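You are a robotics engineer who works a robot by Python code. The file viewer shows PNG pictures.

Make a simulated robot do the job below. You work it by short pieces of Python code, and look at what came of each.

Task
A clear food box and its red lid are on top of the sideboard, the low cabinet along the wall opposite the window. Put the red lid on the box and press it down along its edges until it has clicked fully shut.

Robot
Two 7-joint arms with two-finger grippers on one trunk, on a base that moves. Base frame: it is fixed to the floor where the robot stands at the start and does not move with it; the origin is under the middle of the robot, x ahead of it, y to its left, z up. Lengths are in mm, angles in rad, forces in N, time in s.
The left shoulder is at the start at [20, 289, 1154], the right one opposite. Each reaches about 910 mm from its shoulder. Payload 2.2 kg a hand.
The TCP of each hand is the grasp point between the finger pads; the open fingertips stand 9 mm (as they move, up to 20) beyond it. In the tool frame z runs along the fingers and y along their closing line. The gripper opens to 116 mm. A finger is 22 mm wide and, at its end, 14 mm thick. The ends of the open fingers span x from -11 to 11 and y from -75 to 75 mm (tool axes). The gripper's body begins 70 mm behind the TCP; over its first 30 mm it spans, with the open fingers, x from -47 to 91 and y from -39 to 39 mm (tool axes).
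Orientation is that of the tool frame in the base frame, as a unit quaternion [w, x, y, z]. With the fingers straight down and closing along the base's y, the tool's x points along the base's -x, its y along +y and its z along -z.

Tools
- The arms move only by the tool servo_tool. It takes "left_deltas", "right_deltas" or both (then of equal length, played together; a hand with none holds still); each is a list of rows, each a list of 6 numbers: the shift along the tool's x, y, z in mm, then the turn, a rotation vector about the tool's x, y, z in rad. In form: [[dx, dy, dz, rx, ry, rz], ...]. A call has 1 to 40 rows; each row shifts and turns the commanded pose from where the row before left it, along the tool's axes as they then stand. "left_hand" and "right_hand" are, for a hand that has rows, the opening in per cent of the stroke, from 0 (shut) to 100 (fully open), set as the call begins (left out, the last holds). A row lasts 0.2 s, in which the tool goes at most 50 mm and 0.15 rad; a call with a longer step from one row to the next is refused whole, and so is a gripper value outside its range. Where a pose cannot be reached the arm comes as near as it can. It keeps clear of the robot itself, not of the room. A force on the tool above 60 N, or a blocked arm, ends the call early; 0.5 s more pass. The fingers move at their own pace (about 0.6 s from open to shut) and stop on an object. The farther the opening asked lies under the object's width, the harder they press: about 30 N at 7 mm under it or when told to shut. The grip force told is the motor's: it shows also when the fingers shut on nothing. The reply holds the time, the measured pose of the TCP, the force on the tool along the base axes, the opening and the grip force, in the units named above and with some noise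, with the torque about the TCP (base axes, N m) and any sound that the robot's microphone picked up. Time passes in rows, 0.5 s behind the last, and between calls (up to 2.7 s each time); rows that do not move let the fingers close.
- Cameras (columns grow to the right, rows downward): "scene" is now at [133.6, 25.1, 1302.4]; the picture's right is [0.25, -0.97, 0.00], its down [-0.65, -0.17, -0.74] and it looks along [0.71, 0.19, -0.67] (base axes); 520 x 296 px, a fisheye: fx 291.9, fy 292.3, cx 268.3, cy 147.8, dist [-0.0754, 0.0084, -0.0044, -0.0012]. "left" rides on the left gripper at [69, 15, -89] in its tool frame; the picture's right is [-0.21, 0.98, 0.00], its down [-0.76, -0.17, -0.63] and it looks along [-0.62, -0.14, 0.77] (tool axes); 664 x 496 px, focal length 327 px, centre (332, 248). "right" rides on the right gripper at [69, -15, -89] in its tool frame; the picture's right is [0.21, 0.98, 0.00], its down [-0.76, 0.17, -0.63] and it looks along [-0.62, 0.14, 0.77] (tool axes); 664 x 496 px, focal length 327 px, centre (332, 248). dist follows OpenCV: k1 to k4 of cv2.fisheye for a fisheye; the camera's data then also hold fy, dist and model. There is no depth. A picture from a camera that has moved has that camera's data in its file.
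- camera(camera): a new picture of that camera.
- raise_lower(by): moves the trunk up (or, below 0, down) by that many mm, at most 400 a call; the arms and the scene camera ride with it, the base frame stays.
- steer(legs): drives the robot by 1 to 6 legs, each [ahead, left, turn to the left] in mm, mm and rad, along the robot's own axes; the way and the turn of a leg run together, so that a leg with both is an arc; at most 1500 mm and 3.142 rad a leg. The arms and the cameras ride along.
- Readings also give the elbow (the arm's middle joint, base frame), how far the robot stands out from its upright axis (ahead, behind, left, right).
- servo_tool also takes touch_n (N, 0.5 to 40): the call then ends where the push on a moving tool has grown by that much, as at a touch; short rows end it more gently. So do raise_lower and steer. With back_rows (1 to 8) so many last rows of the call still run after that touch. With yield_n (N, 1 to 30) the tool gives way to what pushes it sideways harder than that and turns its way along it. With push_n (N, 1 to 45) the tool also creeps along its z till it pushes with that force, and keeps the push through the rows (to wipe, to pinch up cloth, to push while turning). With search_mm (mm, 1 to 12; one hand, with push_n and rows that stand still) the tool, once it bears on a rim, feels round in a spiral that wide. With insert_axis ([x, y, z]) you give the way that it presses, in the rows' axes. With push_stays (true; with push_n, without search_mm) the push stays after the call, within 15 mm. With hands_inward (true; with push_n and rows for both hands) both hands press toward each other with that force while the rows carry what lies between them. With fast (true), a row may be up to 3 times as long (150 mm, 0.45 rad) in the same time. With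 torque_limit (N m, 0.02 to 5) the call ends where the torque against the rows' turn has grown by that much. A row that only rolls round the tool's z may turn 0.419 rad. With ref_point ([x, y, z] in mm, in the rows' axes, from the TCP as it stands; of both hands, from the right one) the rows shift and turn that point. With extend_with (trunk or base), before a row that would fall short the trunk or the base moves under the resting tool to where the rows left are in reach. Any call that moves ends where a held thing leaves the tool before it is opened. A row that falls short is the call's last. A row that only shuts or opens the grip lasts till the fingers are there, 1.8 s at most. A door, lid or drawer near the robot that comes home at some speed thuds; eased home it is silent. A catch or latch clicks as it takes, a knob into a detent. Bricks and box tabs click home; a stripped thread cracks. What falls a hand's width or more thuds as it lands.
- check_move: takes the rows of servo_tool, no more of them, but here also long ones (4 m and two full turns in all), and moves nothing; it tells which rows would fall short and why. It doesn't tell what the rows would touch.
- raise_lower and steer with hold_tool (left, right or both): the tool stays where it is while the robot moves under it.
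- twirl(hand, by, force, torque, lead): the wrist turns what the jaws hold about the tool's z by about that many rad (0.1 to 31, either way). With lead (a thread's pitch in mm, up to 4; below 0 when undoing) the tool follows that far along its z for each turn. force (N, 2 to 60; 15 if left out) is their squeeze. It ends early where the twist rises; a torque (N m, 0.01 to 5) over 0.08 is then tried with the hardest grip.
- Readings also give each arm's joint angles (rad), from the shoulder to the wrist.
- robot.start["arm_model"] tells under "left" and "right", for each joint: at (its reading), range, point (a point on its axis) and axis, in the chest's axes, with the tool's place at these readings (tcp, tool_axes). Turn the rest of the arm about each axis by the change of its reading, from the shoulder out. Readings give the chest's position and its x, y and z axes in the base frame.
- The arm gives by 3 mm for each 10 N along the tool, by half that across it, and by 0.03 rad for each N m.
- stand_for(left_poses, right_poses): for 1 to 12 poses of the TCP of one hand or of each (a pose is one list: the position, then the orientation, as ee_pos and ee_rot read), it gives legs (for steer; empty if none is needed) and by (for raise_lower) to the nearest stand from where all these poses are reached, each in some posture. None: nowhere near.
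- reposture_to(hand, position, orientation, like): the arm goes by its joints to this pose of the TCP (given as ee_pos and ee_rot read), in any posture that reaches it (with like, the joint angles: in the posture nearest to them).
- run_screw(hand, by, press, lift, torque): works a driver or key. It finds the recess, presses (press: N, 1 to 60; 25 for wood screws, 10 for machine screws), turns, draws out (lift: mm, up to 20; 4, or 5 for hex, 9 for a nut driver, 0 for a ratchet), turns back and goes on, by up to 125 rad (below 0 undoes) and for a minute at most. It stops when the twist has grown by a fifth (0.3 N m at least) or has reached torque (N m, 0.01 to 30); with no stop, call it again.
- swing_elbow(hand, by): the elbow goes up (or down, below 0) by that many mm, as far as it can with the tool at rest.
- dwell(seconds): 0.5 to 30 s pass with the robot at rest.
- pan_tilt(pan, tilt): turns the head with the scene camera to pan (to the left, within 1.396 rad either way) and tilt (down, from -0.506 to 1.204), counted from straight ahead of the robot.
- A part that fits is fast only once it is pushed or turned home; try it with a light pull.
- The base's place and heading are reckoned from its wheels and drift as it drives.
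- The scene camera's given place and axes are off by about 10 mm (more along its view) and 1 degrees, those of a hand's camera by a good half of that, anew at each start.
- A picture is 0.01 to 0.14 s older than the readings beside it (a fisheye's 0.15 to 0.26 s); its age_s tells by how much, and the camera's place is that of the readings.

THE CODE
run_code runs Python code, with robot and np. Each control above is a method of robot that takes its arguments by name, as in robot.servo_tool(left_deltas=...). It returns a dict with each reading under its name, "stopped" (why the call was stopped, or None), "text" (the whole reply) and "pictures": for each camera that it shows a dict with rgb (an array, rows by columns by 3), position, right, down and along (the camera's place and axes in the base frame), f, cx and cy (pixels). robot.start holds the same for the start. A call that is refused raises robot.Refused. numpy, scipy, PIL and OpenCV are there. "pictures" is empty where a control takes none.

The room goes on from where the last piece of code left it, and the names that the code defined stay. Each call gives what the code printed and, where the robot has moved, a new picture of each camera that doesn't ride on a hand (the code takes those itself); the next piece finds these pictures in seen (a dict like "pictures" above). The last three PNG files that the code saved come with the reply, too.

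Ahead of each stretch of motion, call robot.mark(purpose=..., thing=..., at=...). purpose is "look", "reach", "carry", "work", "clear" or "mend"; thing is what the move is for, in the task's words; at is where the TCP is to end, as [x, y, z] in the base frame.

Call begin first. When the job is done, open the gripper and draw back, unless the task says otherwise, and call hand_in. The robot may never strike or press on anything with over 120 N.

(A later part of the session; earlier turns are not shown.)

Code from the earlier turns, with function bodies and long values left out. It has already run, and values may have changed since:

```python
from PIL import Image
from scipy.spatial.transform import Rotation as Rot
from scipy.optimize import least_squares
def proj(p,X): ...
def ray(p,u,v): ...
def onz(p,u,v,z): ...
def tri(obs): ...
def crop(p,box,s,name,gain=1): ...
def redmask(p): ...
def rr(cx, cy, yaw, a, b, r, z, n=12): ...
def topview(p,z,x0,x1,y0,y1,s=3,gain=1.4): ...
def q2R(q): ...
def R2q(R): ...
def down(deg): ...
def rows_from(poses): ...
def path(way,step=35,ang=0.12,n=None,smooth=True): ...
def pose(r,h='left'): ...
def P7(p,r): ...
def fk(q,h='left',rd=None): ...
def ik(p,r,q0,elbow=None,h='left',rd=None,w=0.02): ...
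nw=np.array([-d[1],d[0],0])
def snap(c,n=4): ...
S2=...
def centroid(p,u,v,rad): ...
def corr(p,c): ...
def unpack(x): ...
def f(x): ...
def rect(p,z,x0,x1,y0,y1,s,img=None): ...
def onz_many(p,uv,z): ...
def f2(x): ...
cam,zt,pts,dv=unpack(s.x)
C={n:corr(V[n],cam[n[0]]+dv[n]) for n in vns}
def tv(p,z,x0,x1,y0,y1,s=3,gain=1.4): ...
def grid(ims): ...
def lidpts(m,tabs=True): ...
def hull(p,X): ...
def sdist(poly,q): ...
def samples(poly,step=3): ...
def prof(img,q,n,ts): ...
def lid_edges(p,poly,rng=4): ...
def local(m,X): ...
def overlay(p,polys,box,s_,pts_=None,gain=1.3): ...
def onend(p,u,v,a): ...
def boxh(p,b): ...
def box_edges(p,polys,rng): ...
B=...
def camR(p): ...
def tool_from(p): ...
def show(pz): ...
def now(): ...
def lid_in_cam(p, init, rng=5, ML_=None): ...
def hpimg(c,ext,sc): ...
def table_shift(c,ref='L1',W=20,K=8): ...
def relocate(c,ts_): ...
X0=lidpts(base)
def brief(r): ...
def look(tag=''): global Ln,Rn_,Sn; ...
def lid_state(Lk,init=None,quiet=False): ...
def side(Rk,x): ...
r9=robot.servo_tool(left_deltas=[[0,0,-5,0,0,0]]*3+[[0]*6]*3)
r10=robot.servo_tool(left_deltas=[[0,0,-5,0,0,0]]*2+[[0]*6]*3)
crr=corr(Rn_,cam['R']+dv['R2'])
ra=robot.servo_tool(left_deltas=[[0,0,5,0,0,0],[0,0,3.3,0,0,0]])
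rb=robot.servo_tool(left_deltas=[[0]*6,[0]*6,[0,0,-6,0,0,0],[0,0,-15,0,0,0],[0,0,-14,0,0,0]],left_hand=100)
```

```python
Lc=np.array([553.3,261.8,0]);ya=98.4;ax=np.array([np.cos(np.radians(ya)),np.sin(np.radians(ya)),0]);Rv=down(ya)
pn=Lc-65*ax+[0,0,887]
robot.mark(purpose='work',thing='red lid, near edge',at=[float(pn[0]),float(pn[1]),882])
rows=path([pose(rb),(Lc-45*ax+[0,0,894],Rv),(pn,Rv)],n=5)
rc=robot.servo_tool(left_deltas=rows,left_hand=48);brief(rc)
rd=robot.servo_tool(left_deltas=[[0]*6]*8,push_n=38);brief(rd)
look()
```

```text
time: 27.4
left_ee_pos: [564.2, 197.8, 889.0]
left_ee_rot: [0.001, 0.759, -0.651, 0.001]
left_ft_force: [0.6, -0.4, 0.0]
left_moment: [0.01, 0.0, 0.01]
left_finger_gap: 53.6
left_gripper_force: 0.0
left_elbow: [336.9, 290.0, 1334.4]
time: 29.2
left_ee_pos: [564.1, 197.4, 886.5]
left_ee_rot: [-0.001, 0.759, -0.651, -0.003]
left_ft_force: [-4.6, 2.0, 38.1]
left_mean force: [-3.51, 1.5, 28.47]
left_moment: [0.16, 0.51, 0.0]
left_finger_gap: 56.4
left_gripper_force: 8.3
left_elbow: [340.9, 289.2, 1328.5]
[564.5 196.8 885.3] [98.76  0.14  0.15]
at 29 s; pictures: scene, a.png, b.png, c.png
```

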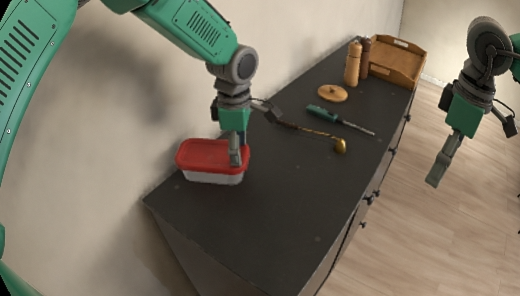

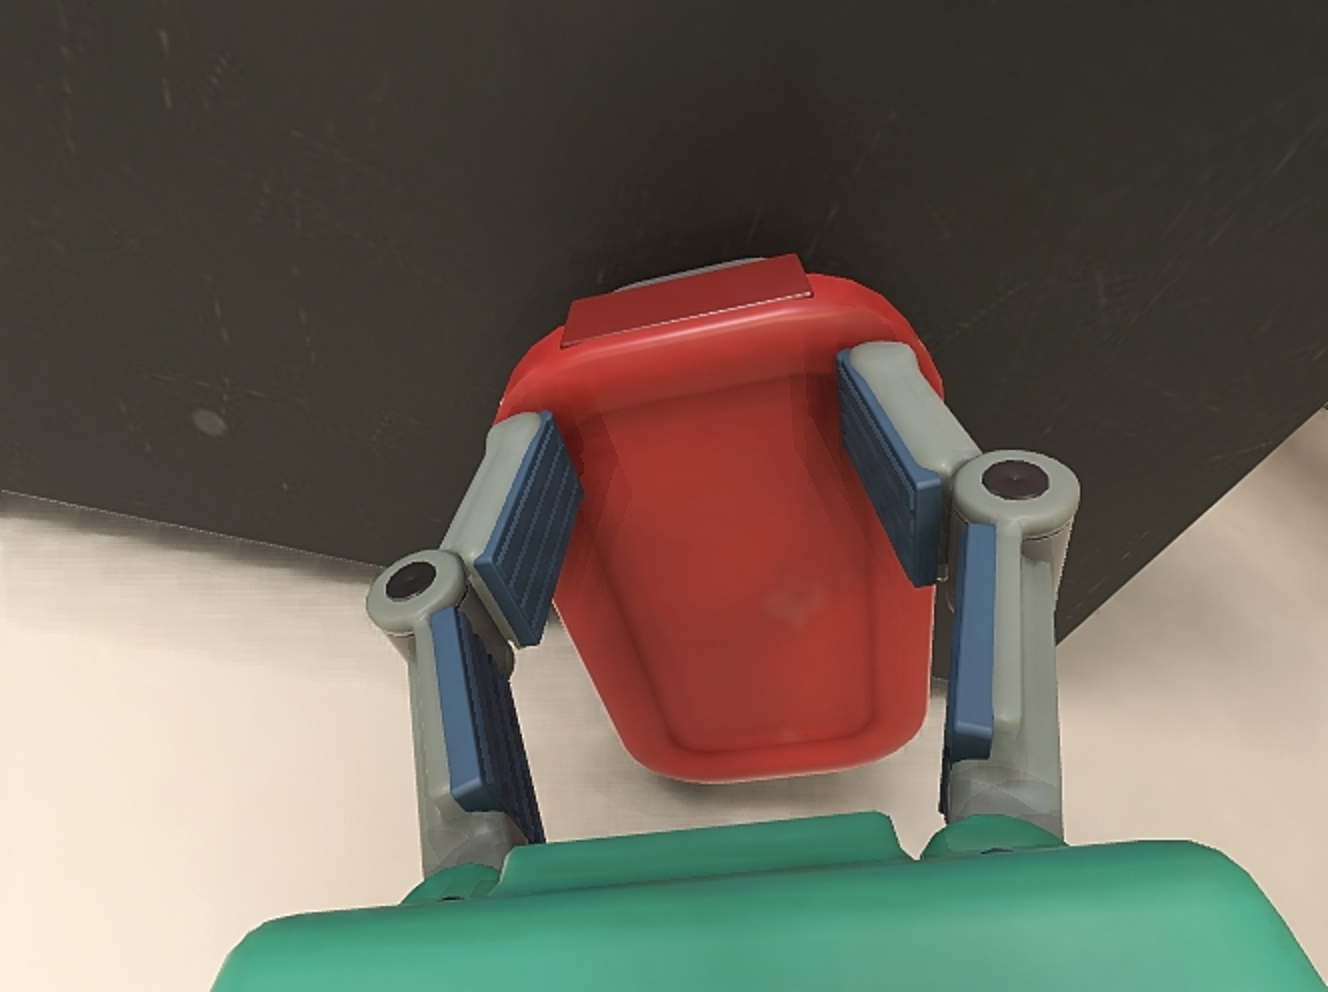

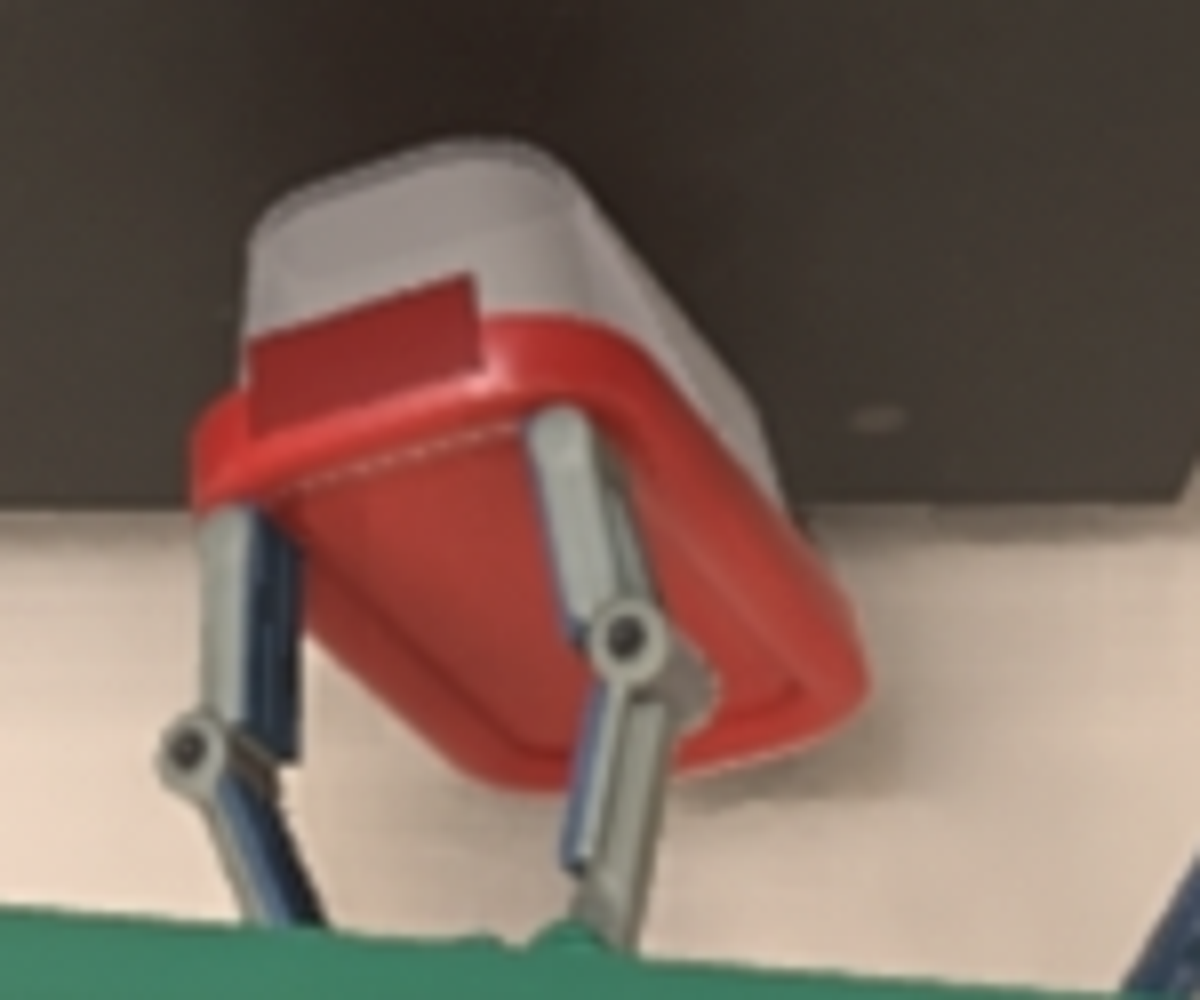

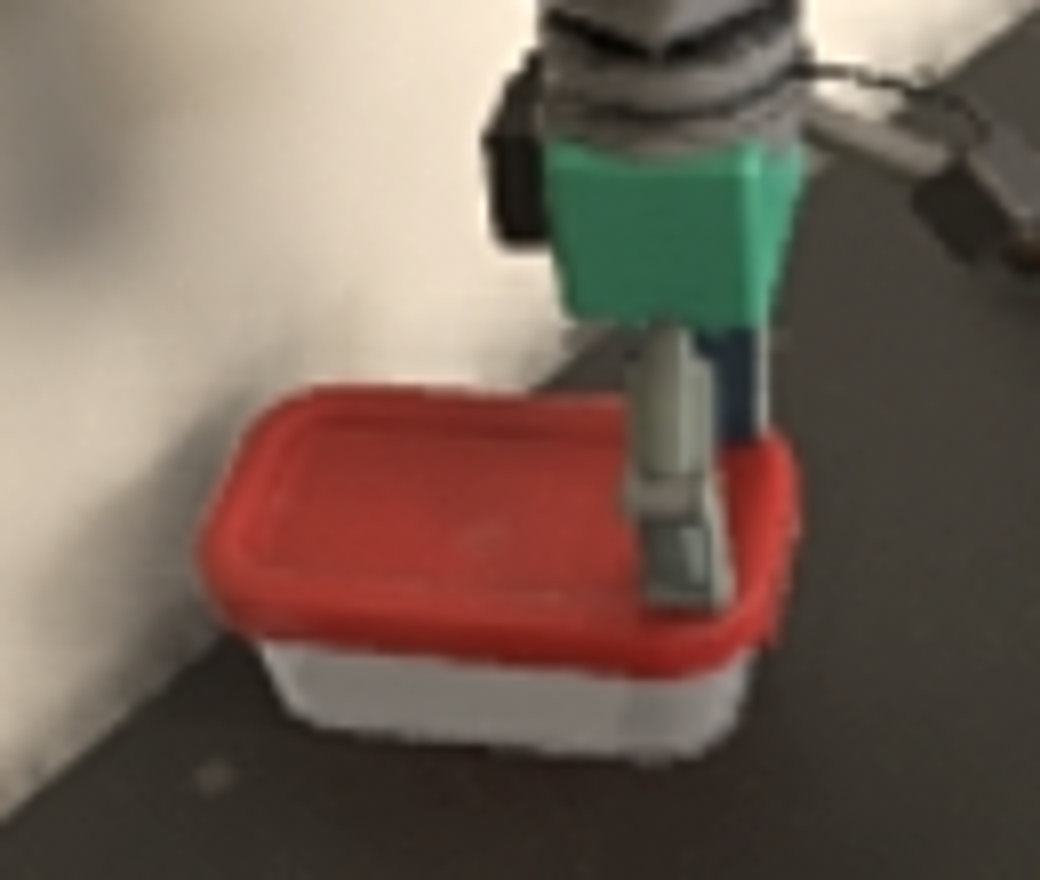

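```python
def nz_line(n,u,v):
    o,d=ray(C[n],u/2,v/2);return np.array([nw@o,o[2]]),np.array([nw@d,d[2]])
def cross(obs_):
    A=np.zeros((2,2));b=np.zeros(2)
    for o,d in [nz_line(*o_) for o_ in obs_]:
        d=d/np.linalg.norm(d);M=np.eye(2)-np.outer(d,d);A+=M;b+=M@o
    return np.linalg.solve(A,b)
print('skirting top at wall',cross([('L0',737,100),('R2',1200,391),('L2',1200,183),('L1',850,55)]))
Rl=Rv*Rot.from_euler('y',-28,degrees=True)
pf=Lc+61*ax+[0,0,894]
cmd=(Lc-65*ax+[0,0,869],Rv)
way=[(Lc-65*ax+[0,0,890],Rv),(Lc-45*ax+[0,0,902],Rv*Rot.from_euler('y',-5,degrees=True)),(Lc+25*ax+[0,0,905],Rv*Rot.from_euler('y',-22,degrees=True)),(pf,Rl)]
rows=[[0,0,-10,0,0,0],[0,0,-11,0,0,0]]+path(way,step=25,ang=0.09)
print(np.round(rows,2));print(robot.check_move(left_deltas=rows)['text'])
for nm,X in [('tip',[-11,41,23]),('knuckle',[-13,58,-22]),('body',[-47,39,-70]),('wrist',[-55,30,-200]),('cam',[91,15,-70])]:
    W_=pf+Rl.apply(X);print(nm,W_.round(),round(nw@W_))
q,e,eb=ik(pf,Rl,np.array(rd['left_joint angles']),rd=rd);print(q,e,eb,nw@eb)
```

```text
skirting top at wall [546.2168  75.6077]
[[  0.     0.   -10.     0.     0.     0.  ]
 [  0.     0.   -11.     0.     0.     0.  ]
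 [-13.9    0.    -8.73   0.    -0.06   0.  ]
 [-17.36  -0.    -6.63   0.    -0.07   0.  ]
 [-19.18  -0.    -0.98  -0.    -0.08  -0.  ]
 [-19.4   -0.     5.14   0.    -0.09   0.  ]
 [-18.27   0.    10.05  -0.    -0.08   0.  ]
 [-15.94  -0.    12.56  -0.    -0.06  -0.  ]
 [-12.5   -0.    11.76   0.    -0.05   0.  ]]
every row is in reach
tip [501. 336. 879.] 492
knuckle [487. 315. 920.] 466
body [505. 325. 978.] 482
wrist [ 521.  273. 1096.] 439
cam [546. 208. 913.] 387
[ 2.154  -0.1394  0.0061  1.5239 -0.544  -0.8405  2.2427] 0.001168666829250958 [ 335.1576  233.5118 1330.0843] 336.8407438731965
at 29 s; pictures: scene
```

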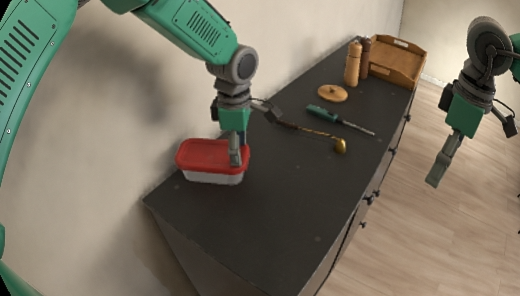

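```python
print([round(nw@(pf+Rl.apply(X))) for X in [[-11,-41,23],[-13,-58,-22],[-47,-39,-70],[-55,-30,-200]]])
robot.mark(purpose='work',thing='red lid, far edge',at=[float(pf[0]),float(pf[1]),888])
re_=robot.servo_tool(left_deltas=rows);brief(re_)
print(pf,np.array(re_['left_ee_pos'])-pf)
if re_['stopped'] is None and np.linalg.norm(np.array(re_['left_ee_pos'])-pf)<6 and np.linalg.norm(re_['left_ft_force'])<4:
    a_=np.radians(23)
    rf=robot.servo_tool(left_deltas=[[0]*6]*9,push_n=38,insert_axis=[float(np.sin(a_)),0,float(np.cos(a_))]);brief(rf)
look()
```

```text
[532, 523, 520, 469]
time: 30.2
left_ee_pos: [566.9, 197.5, 888.7]
left_ee_rot: [-0.001, 0.759, -0.651, -0.003]
left_ft_force: [-0.3, -0.1, 0.2]
left_moment: [0.01, -0.02, -0.02]
left_finger_gap: 69.5
left_gripper_force: 0.1
left_elbow: [340.1, 287.3, 1333.4]
stopped in row 3 (left hand): the held thing left the tool; the commanded pose is now the measured one
[544.3889 322.1456 894.    ] [  22.5111 -124.6456   -5.3   ]
[565.3 197.5 887. ] [98.66  0.17  0.27]
at 30 s; pictures: scene, a.png, b.png, c.png
```

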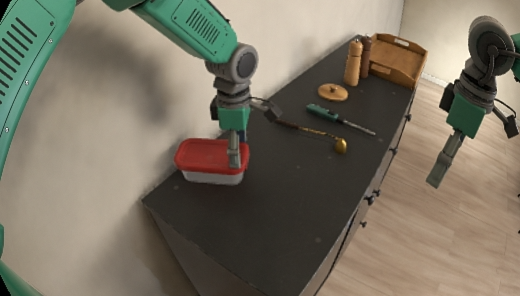

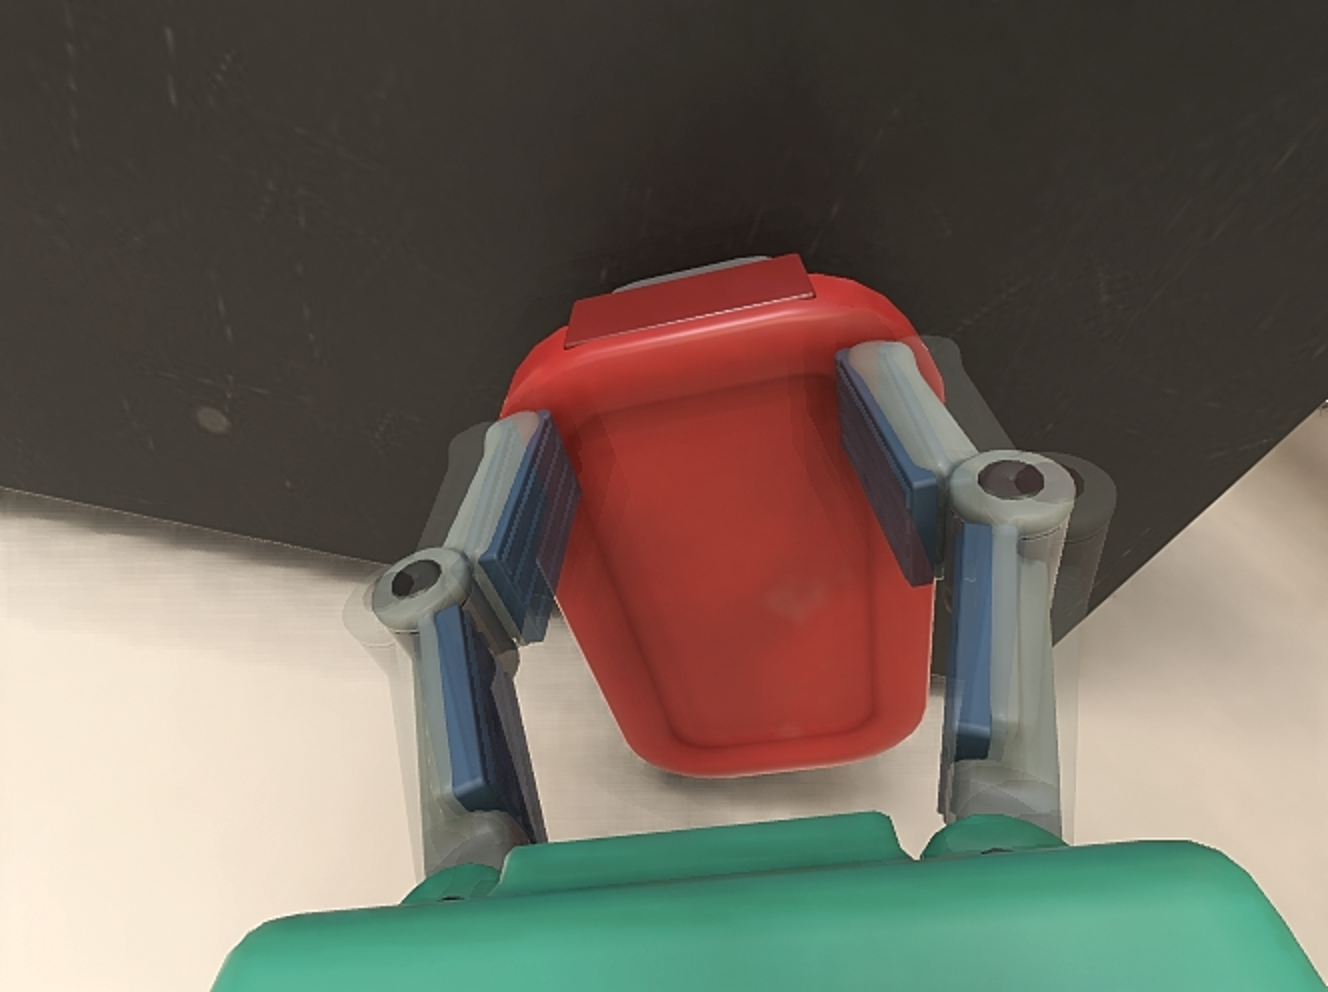

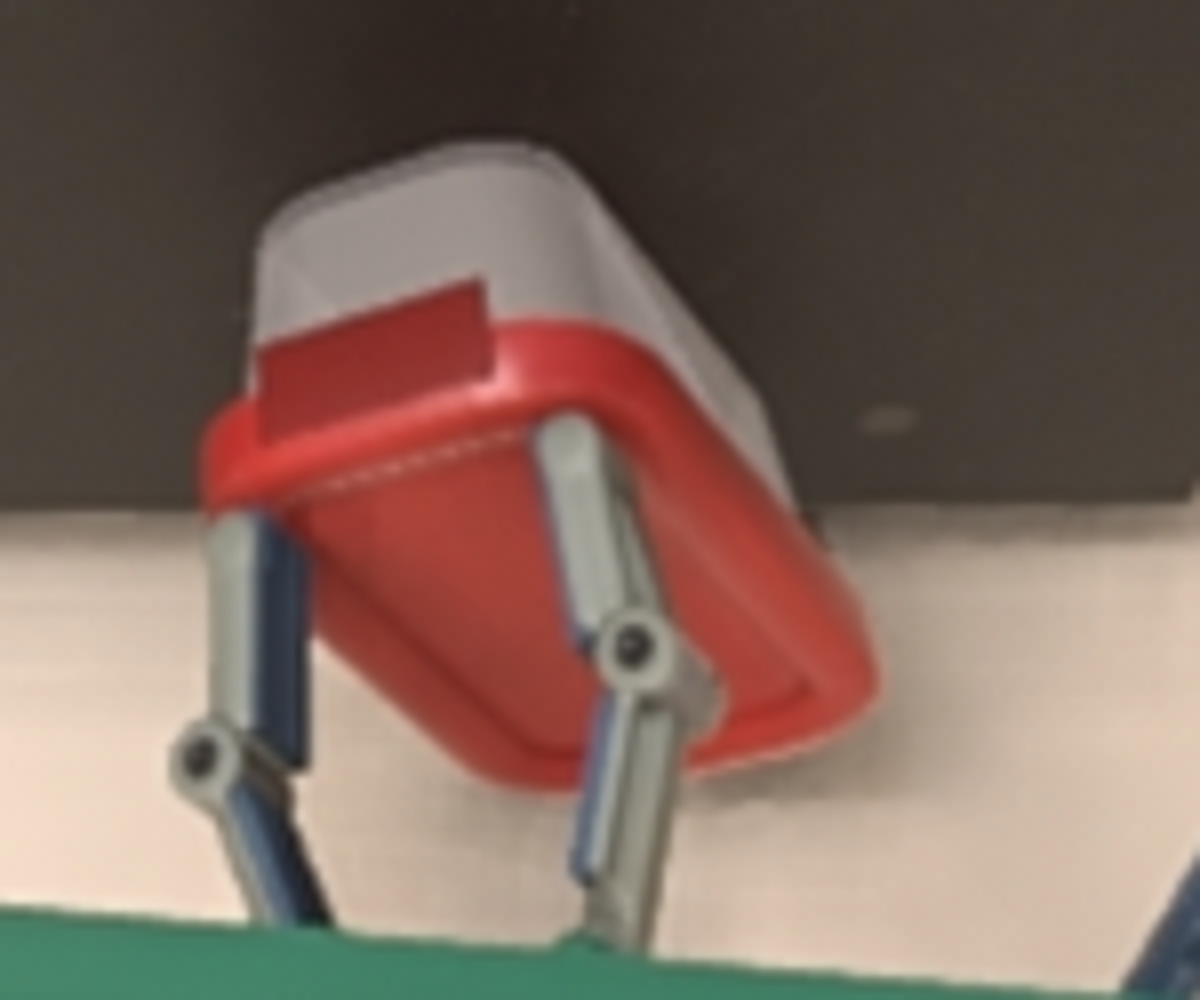

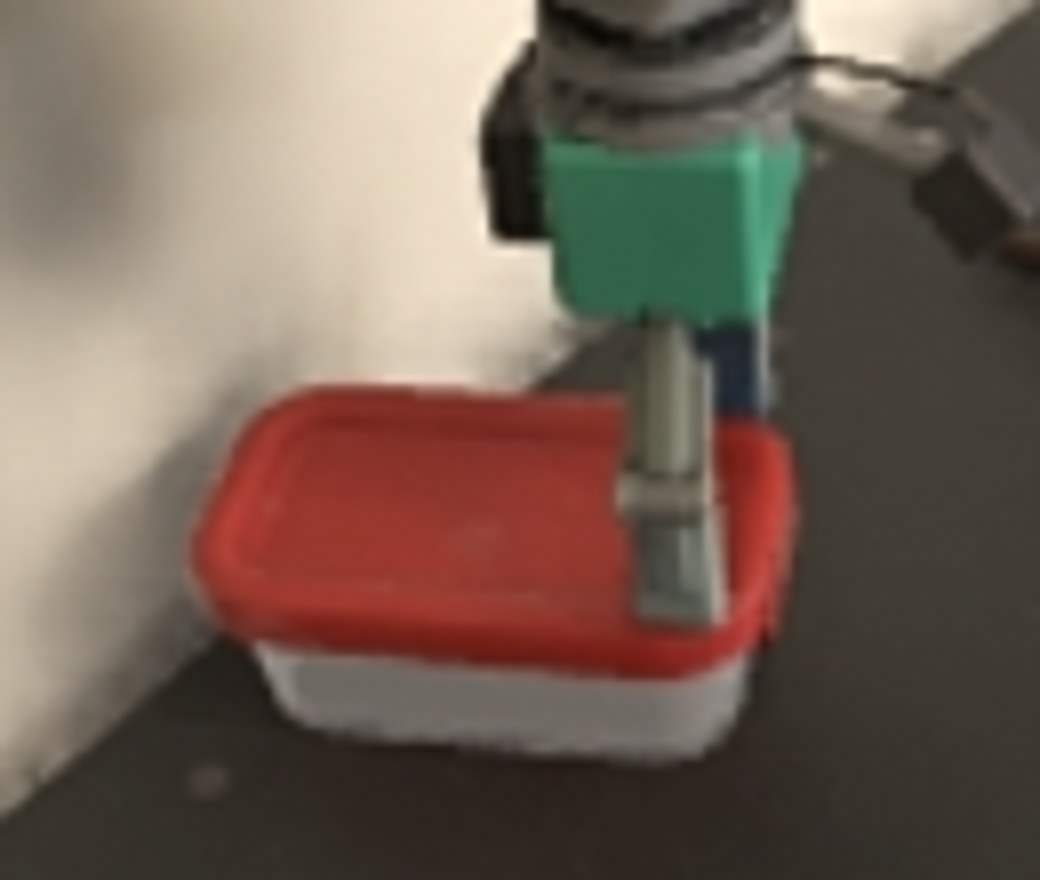

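```python
way=[((565.8,197.5,888.5),pose(re_)[1]),(Lc-45*ax+[0,0,902],Rv*Rot.from_euler('y',-5,degrees=True)),(Lc+25*ax+[0,0,906],Rv*Rot.from_euler('y',-22,degrees=True)),(pf+[0,0,1],Rl)]
rows=path(way,step=23,ang=0.09)
robot.mark(purpose='work',thing='red lid, far edge',at=[float(pf[0]),float(pf[1]),888])
re2=robot.servo_tool(left_deltas=rows);brief(re2)
print(pf,np.array(re2['left_ee_pos'])-pf)
if re2['stopped'] is None and np.linalg.norm(np.array(re2['left_ee_pos'])-pf)<6 and np.linalg.norm(re2['left_ft_force'])<4 and re2['left_finger_gap']<60:
    a_=np.radians(23)
    rf=robot.servo_tool(left_deltas=[[0]*6]*9,push_n=38,insert_axis=[float(np.sin(a_)),0,float(np.cos(a_))]);brief(rf)
look()
```

```text
time: 32.1
left_ee_pos: [543.1, 323.5, 892.6]
left_ee_rot: [-0.156, 0.735, -0.635, -0.18]
left_ft_force: [0.0, -0.4, 0.1]
left_moment: [0.01, -0.01, 0.0]
left_finger_gap: 54.2
left_gripper_force: 0.1
left_elbow: [330.0, 230.3, 1335.6]
[544.3889 322.1456 894.    ] [-1.2889  1.3544 -1.4   ]
time: 34.1
left_ee_pos: [543.9, 322.8, 889.4]
left_ee_rot: [-0.159, 0.734, -0.634, -0.183]
left_ft_force: [-4.6, 1.0, 37.8]
left_mean force: [-2.46, 0.99, 28.08]
left_moment: [-0.03, 0.35, 0.01]
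left_finger_gap: 56.5
left_gripper_force: 8.2
left_elbow: [335.0, 233.4, 1325.3]
[545.2 324.3 888.7] [97.41  3.87 27.84]
at 34 s; pictures: scene, a.png, b.png, c.png
```

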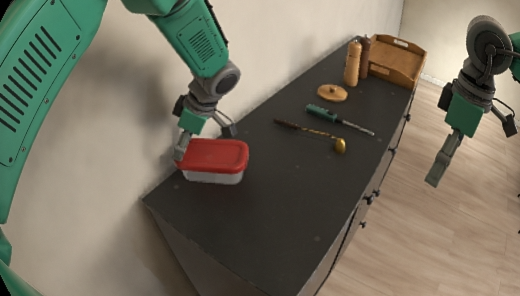

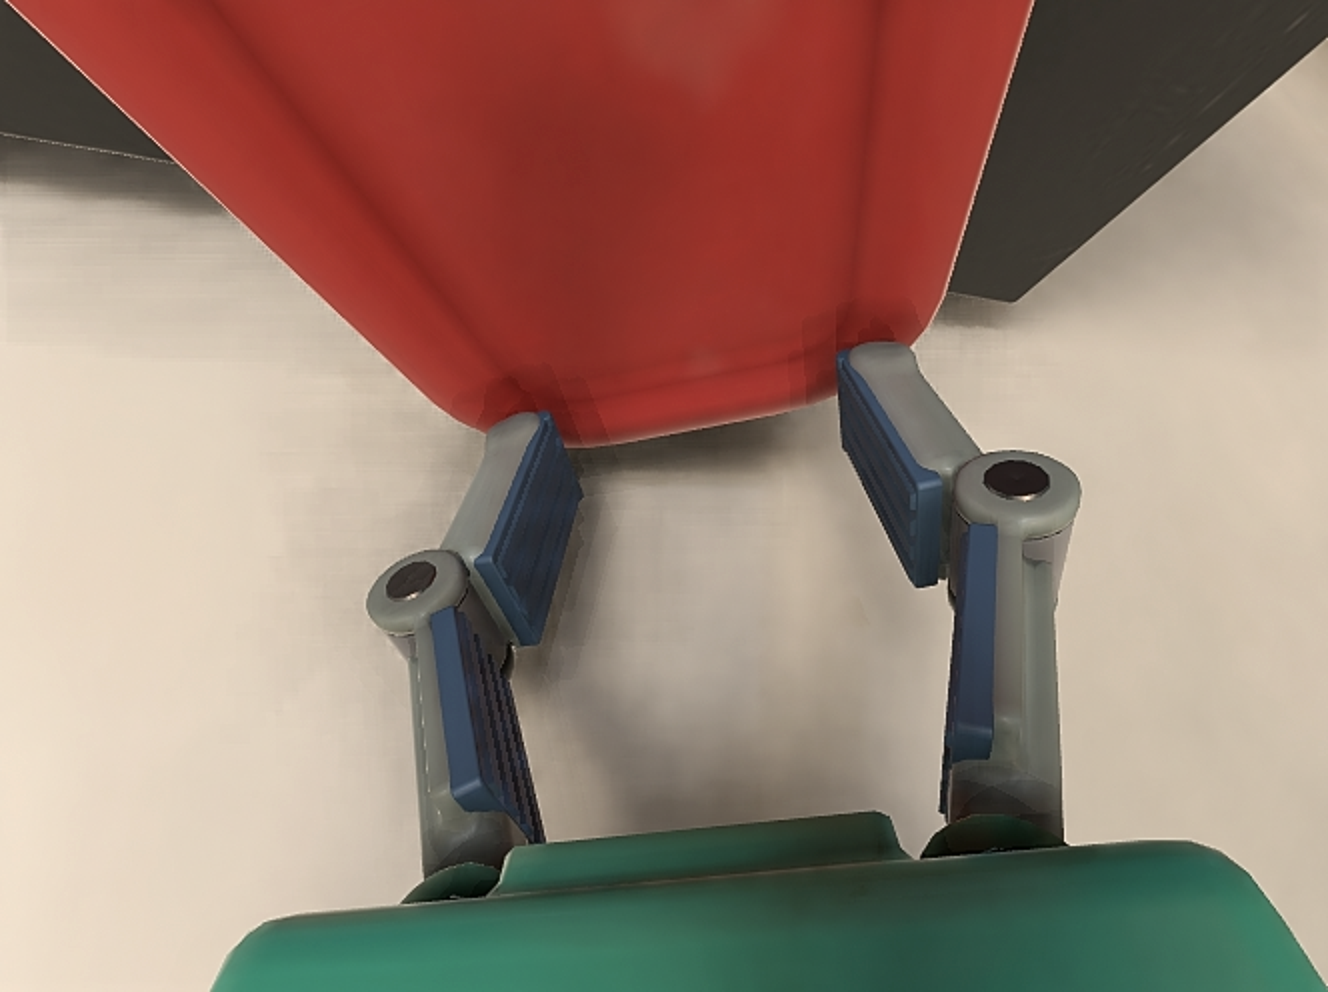

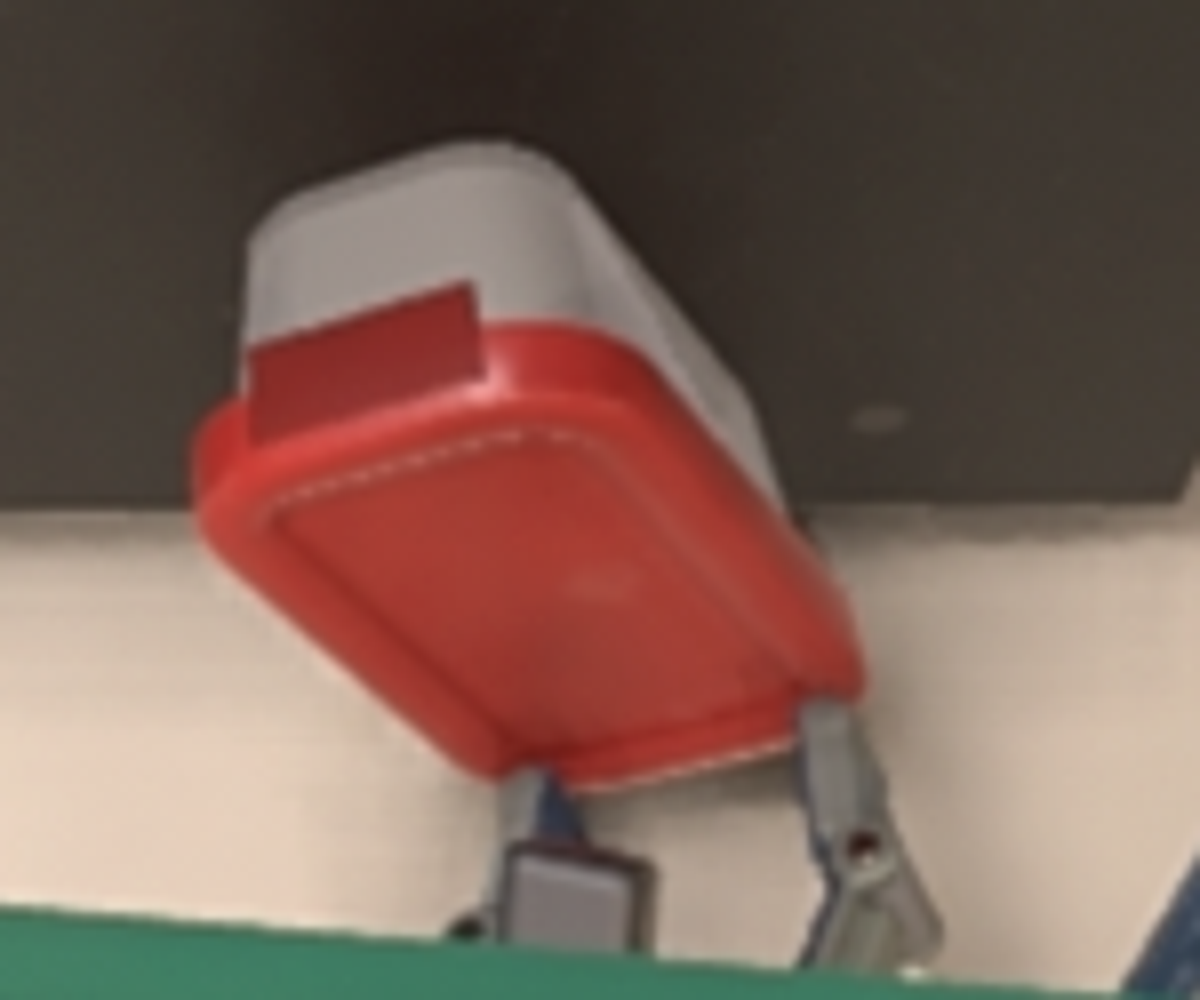

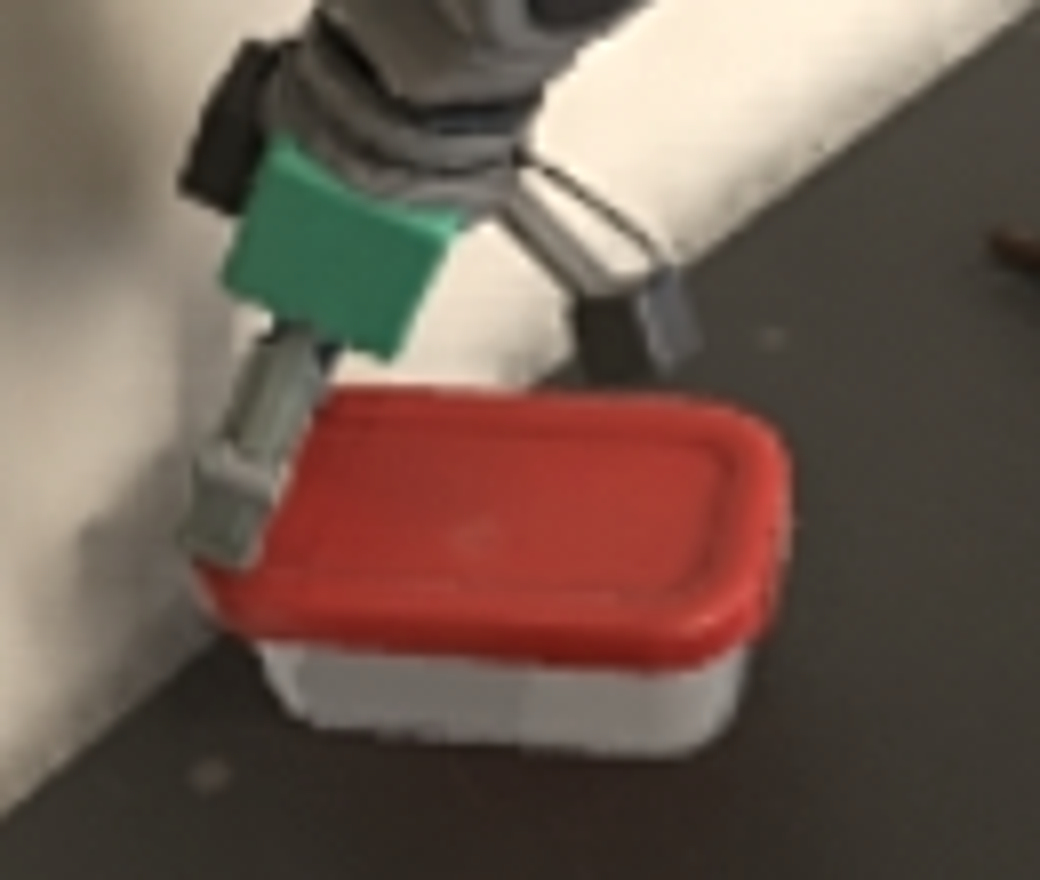

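```python
pcur,Rcur=pose(rf);a_=np.radians(23);u_=-np.array([np.sin(a_),0,np.cos(a_)])
pend=Lc-55*ax+[-15,0,985]
robot.mark(purpose='clear',thing='red lid',at=[float(v) for v in pend])
pm=(Lc+15*ax+[0,0,930],Rv*Rot.from_euler('y',-21,degrees=True))
rows=[[float(v) for v in np.r_[u_*12,0,0,0]]]*2+path([(pcur+[0,0,5],Rcur),pm],n=3,smooth=False)
rg=robot.servo_tool(left_deltas=rows,left_hand=56);brief(rg)
if rg['stopped'] is None:
    rh=robot.servo_tool(left_deltas=path([pose(rg),(pend,Rv*Rot.from_euler('y',-5,degrees=True))],n=5),left_hand=100);brief(rh)
look();x,c,e,h=lid_state(Ln,[553.2,261.5,863.6,0,0,np.radians(98.4)])
```

```text
time: 36.2
left_ee_pos: [551.4, 276.7, 929.9]
left_ee_rot: [-0.116, 0.744, -0.644, -0.135]
left_ft_force: [0.4, 0.4, 0.2]
left_moment: [0.0, -0.02, 0.03]
left_finger_gap: 63.3
left_gripper_force: 0.1
left_elbow: [312.7, 236.7, 1363.8]
time: 37.7
left_ee_pos: [544.9, 208.3, 986.2]
left_ee_rot: [-0.031, 0.757, -0.652, -0.034]
left_ft_force: [0.1, 0.3, 0.1]
left_moment: [0.0, 0.03, -0.01]
left_finger_gap: 114.5
left_gripper_force: 0.1
left_elbow: [289.9, 274.3, 1401.1]
[545.2 208.2 985.4] [98.53  0.65  5.13]
n 261 lid [554.72 260.47 863.55] [ 0.12 -0.74 98.4 ] sd 1.06 in tool [-39.08 -16.96 125.95]
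at 38 s; pictures: scene, a.png, b.png, c.png
```

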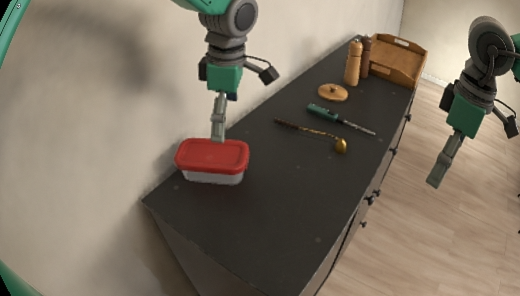

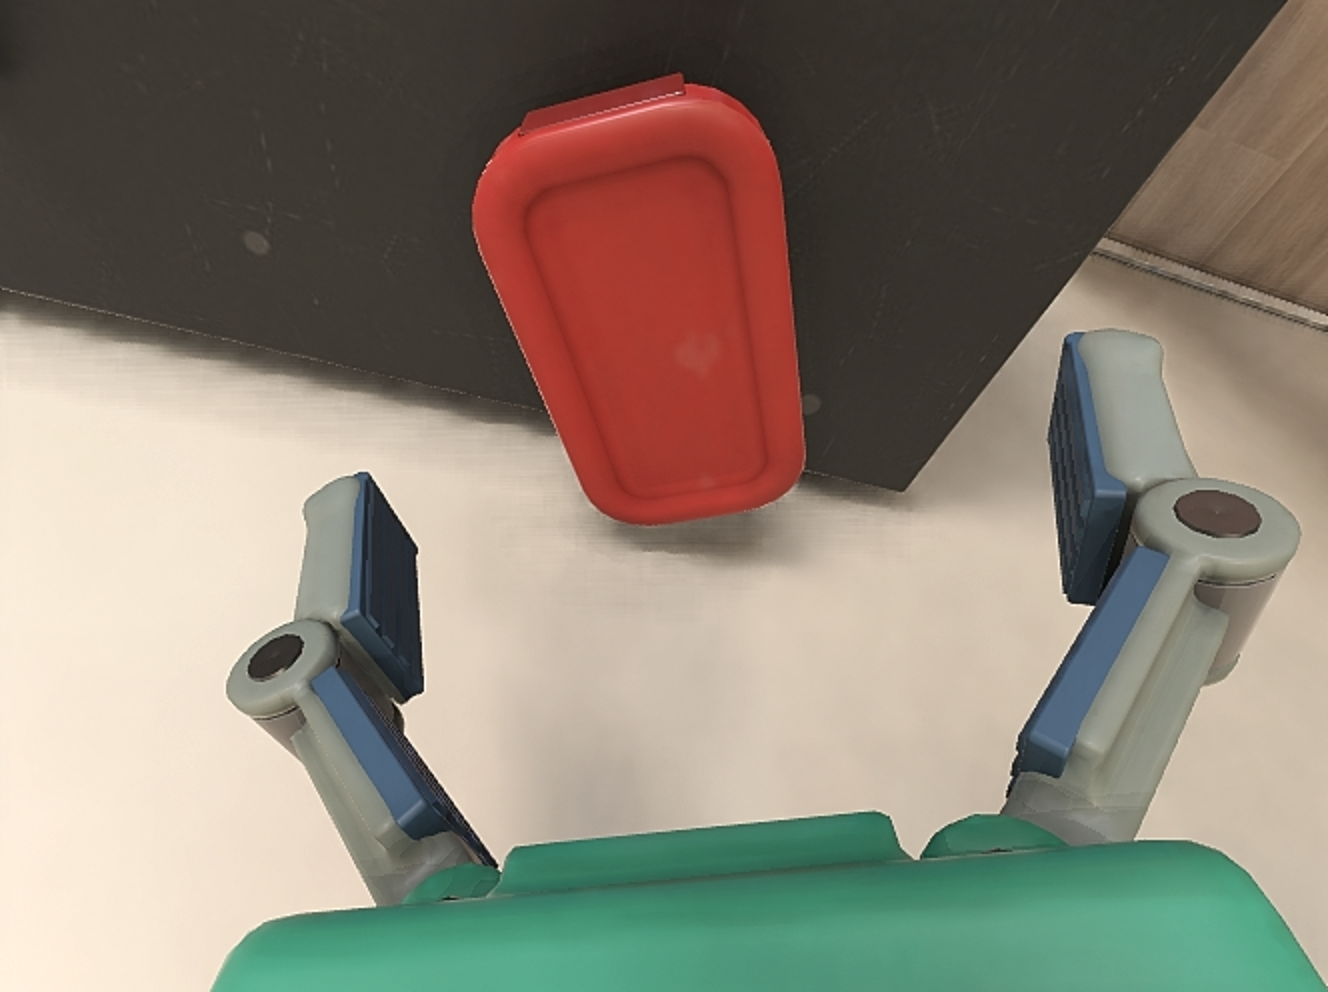

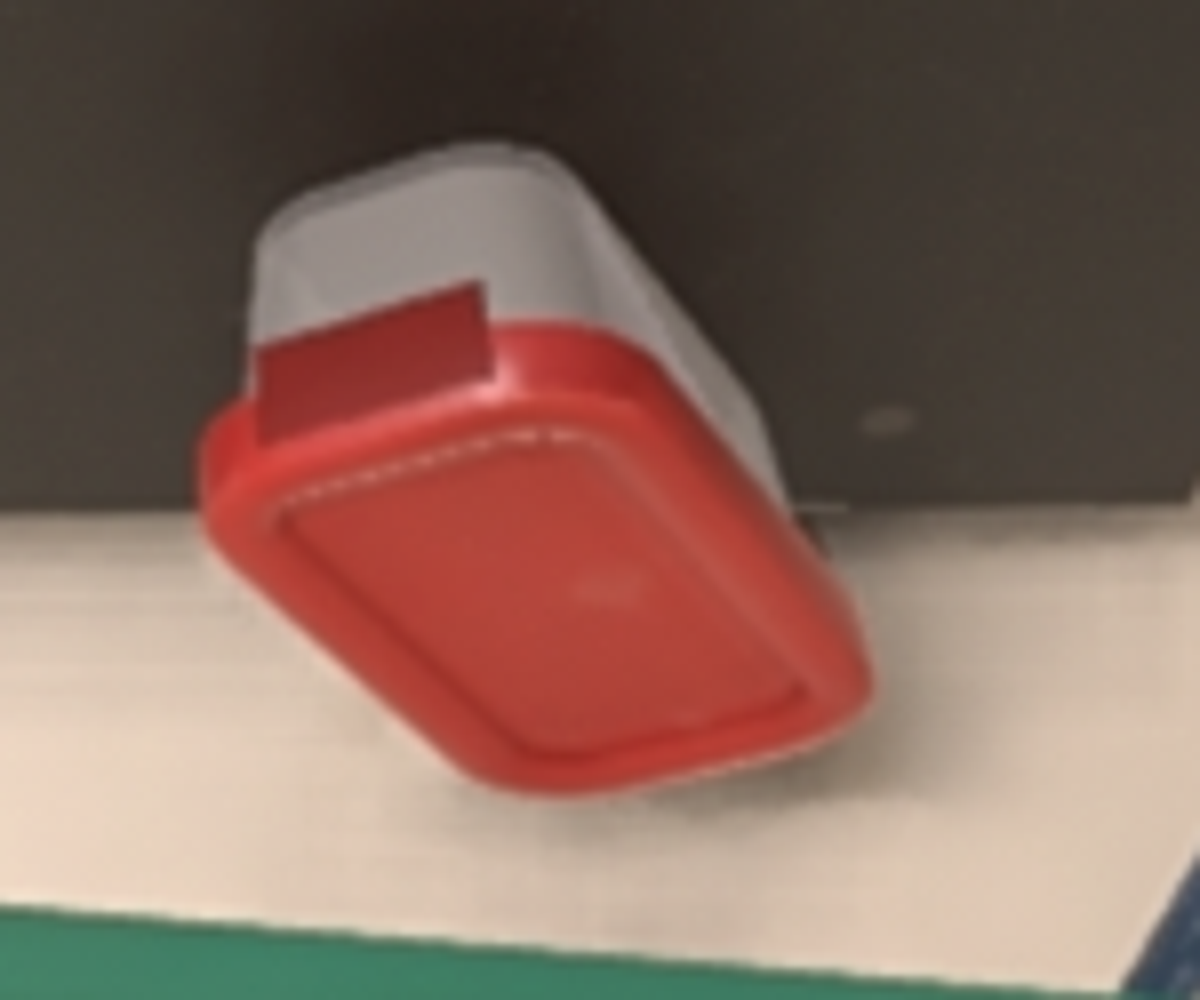

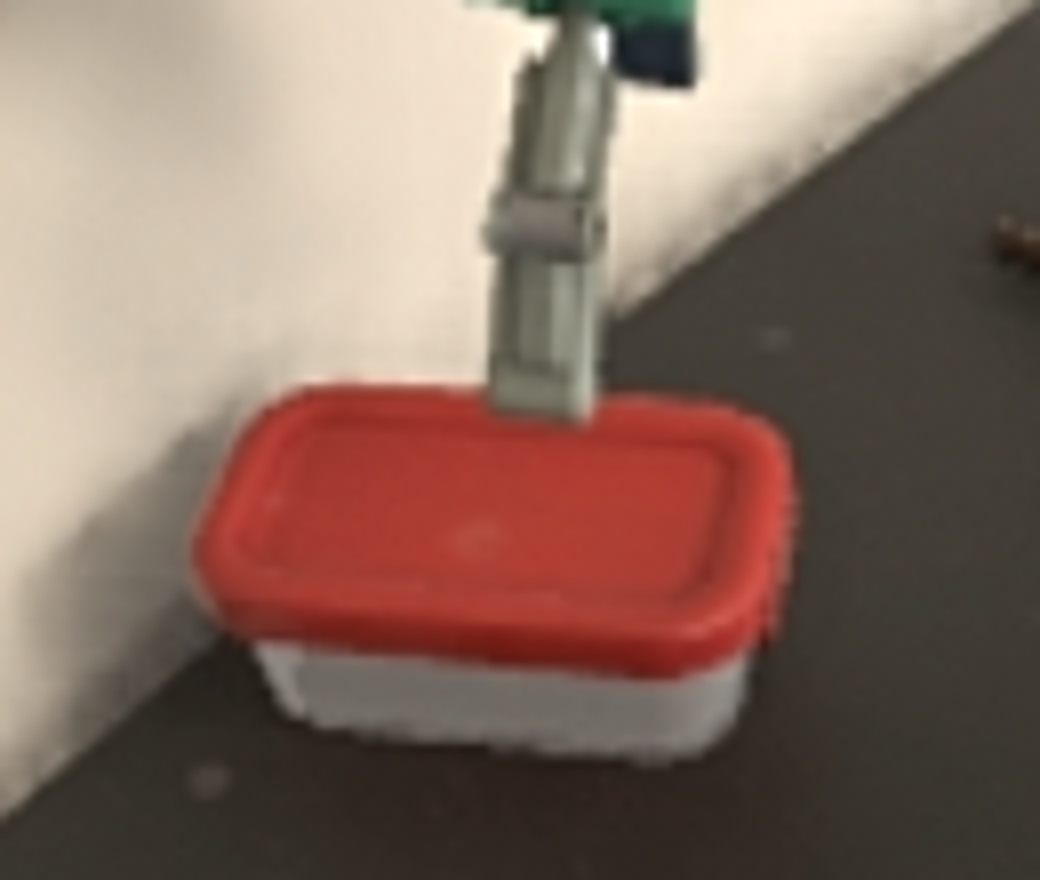

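```python
mm=np.array([x[0],x[1],x[5]]);lc=local(mm,onz_many(c,e,853));e2=e[~((lc[:,0]<-70)&(np.abs(lc[:,1])<34))]
s_=least_squares(lambda y:sdist(hull(c,Rot.from_euler('xyz',y[3:6]).apply(X0)+y[:3]),e2),x,loss='soft_l1',f_scale=.4,x_scale=[1,1,1,.01,.01,.01])
print(s_.x[:3],np.degrees(s_.x[3:]),np.std(s_.fun))
Image.fromarray(side(Rn_,s_.x)).save('b.png')
Image.fromarray(np.vstack([S2['rgb'],Sn['rgb']])).resize((1040,1184),Image.BICUBIC).save('c.png')
```

```text
[554.5511 261.7981 863.8785] [ 0.4159  0.3787 98.2459] 0.36743613042064505
box shift px [-2.0042  0.59  ]
at 38 s; pictures: b.png, c.png
```

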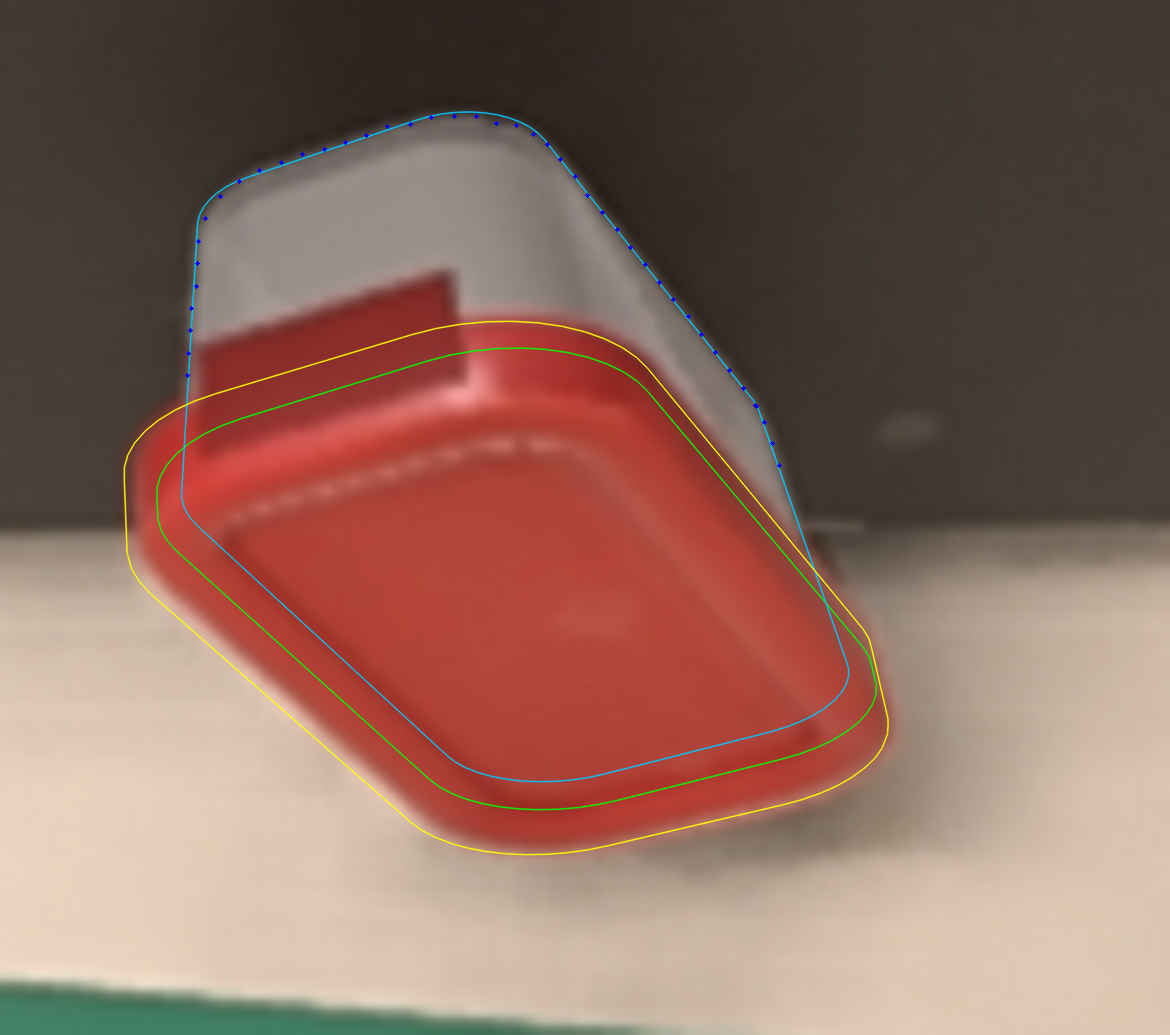

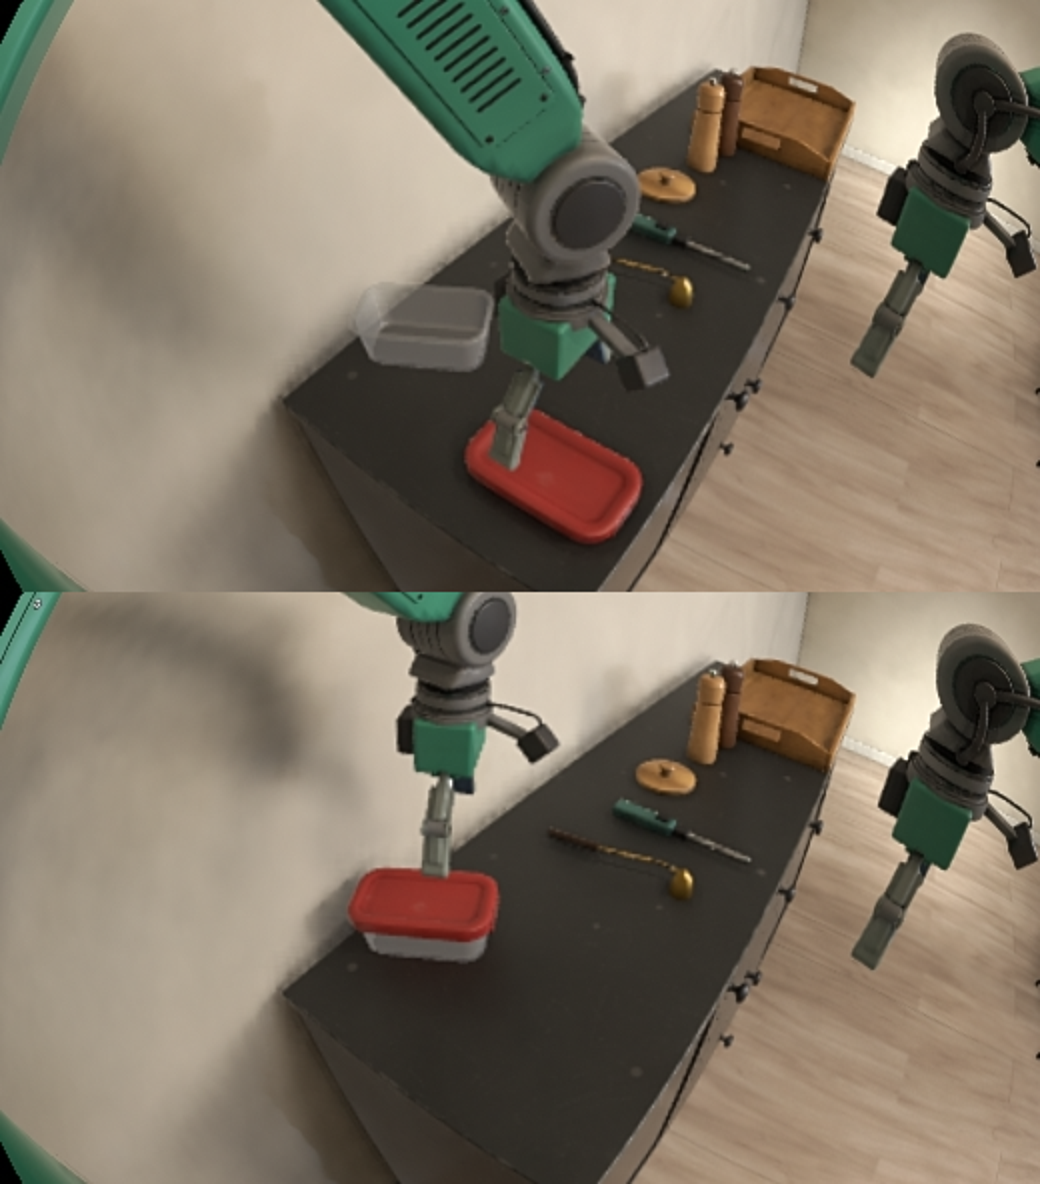

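Request:
hand_in()

```text
Handed in.
```

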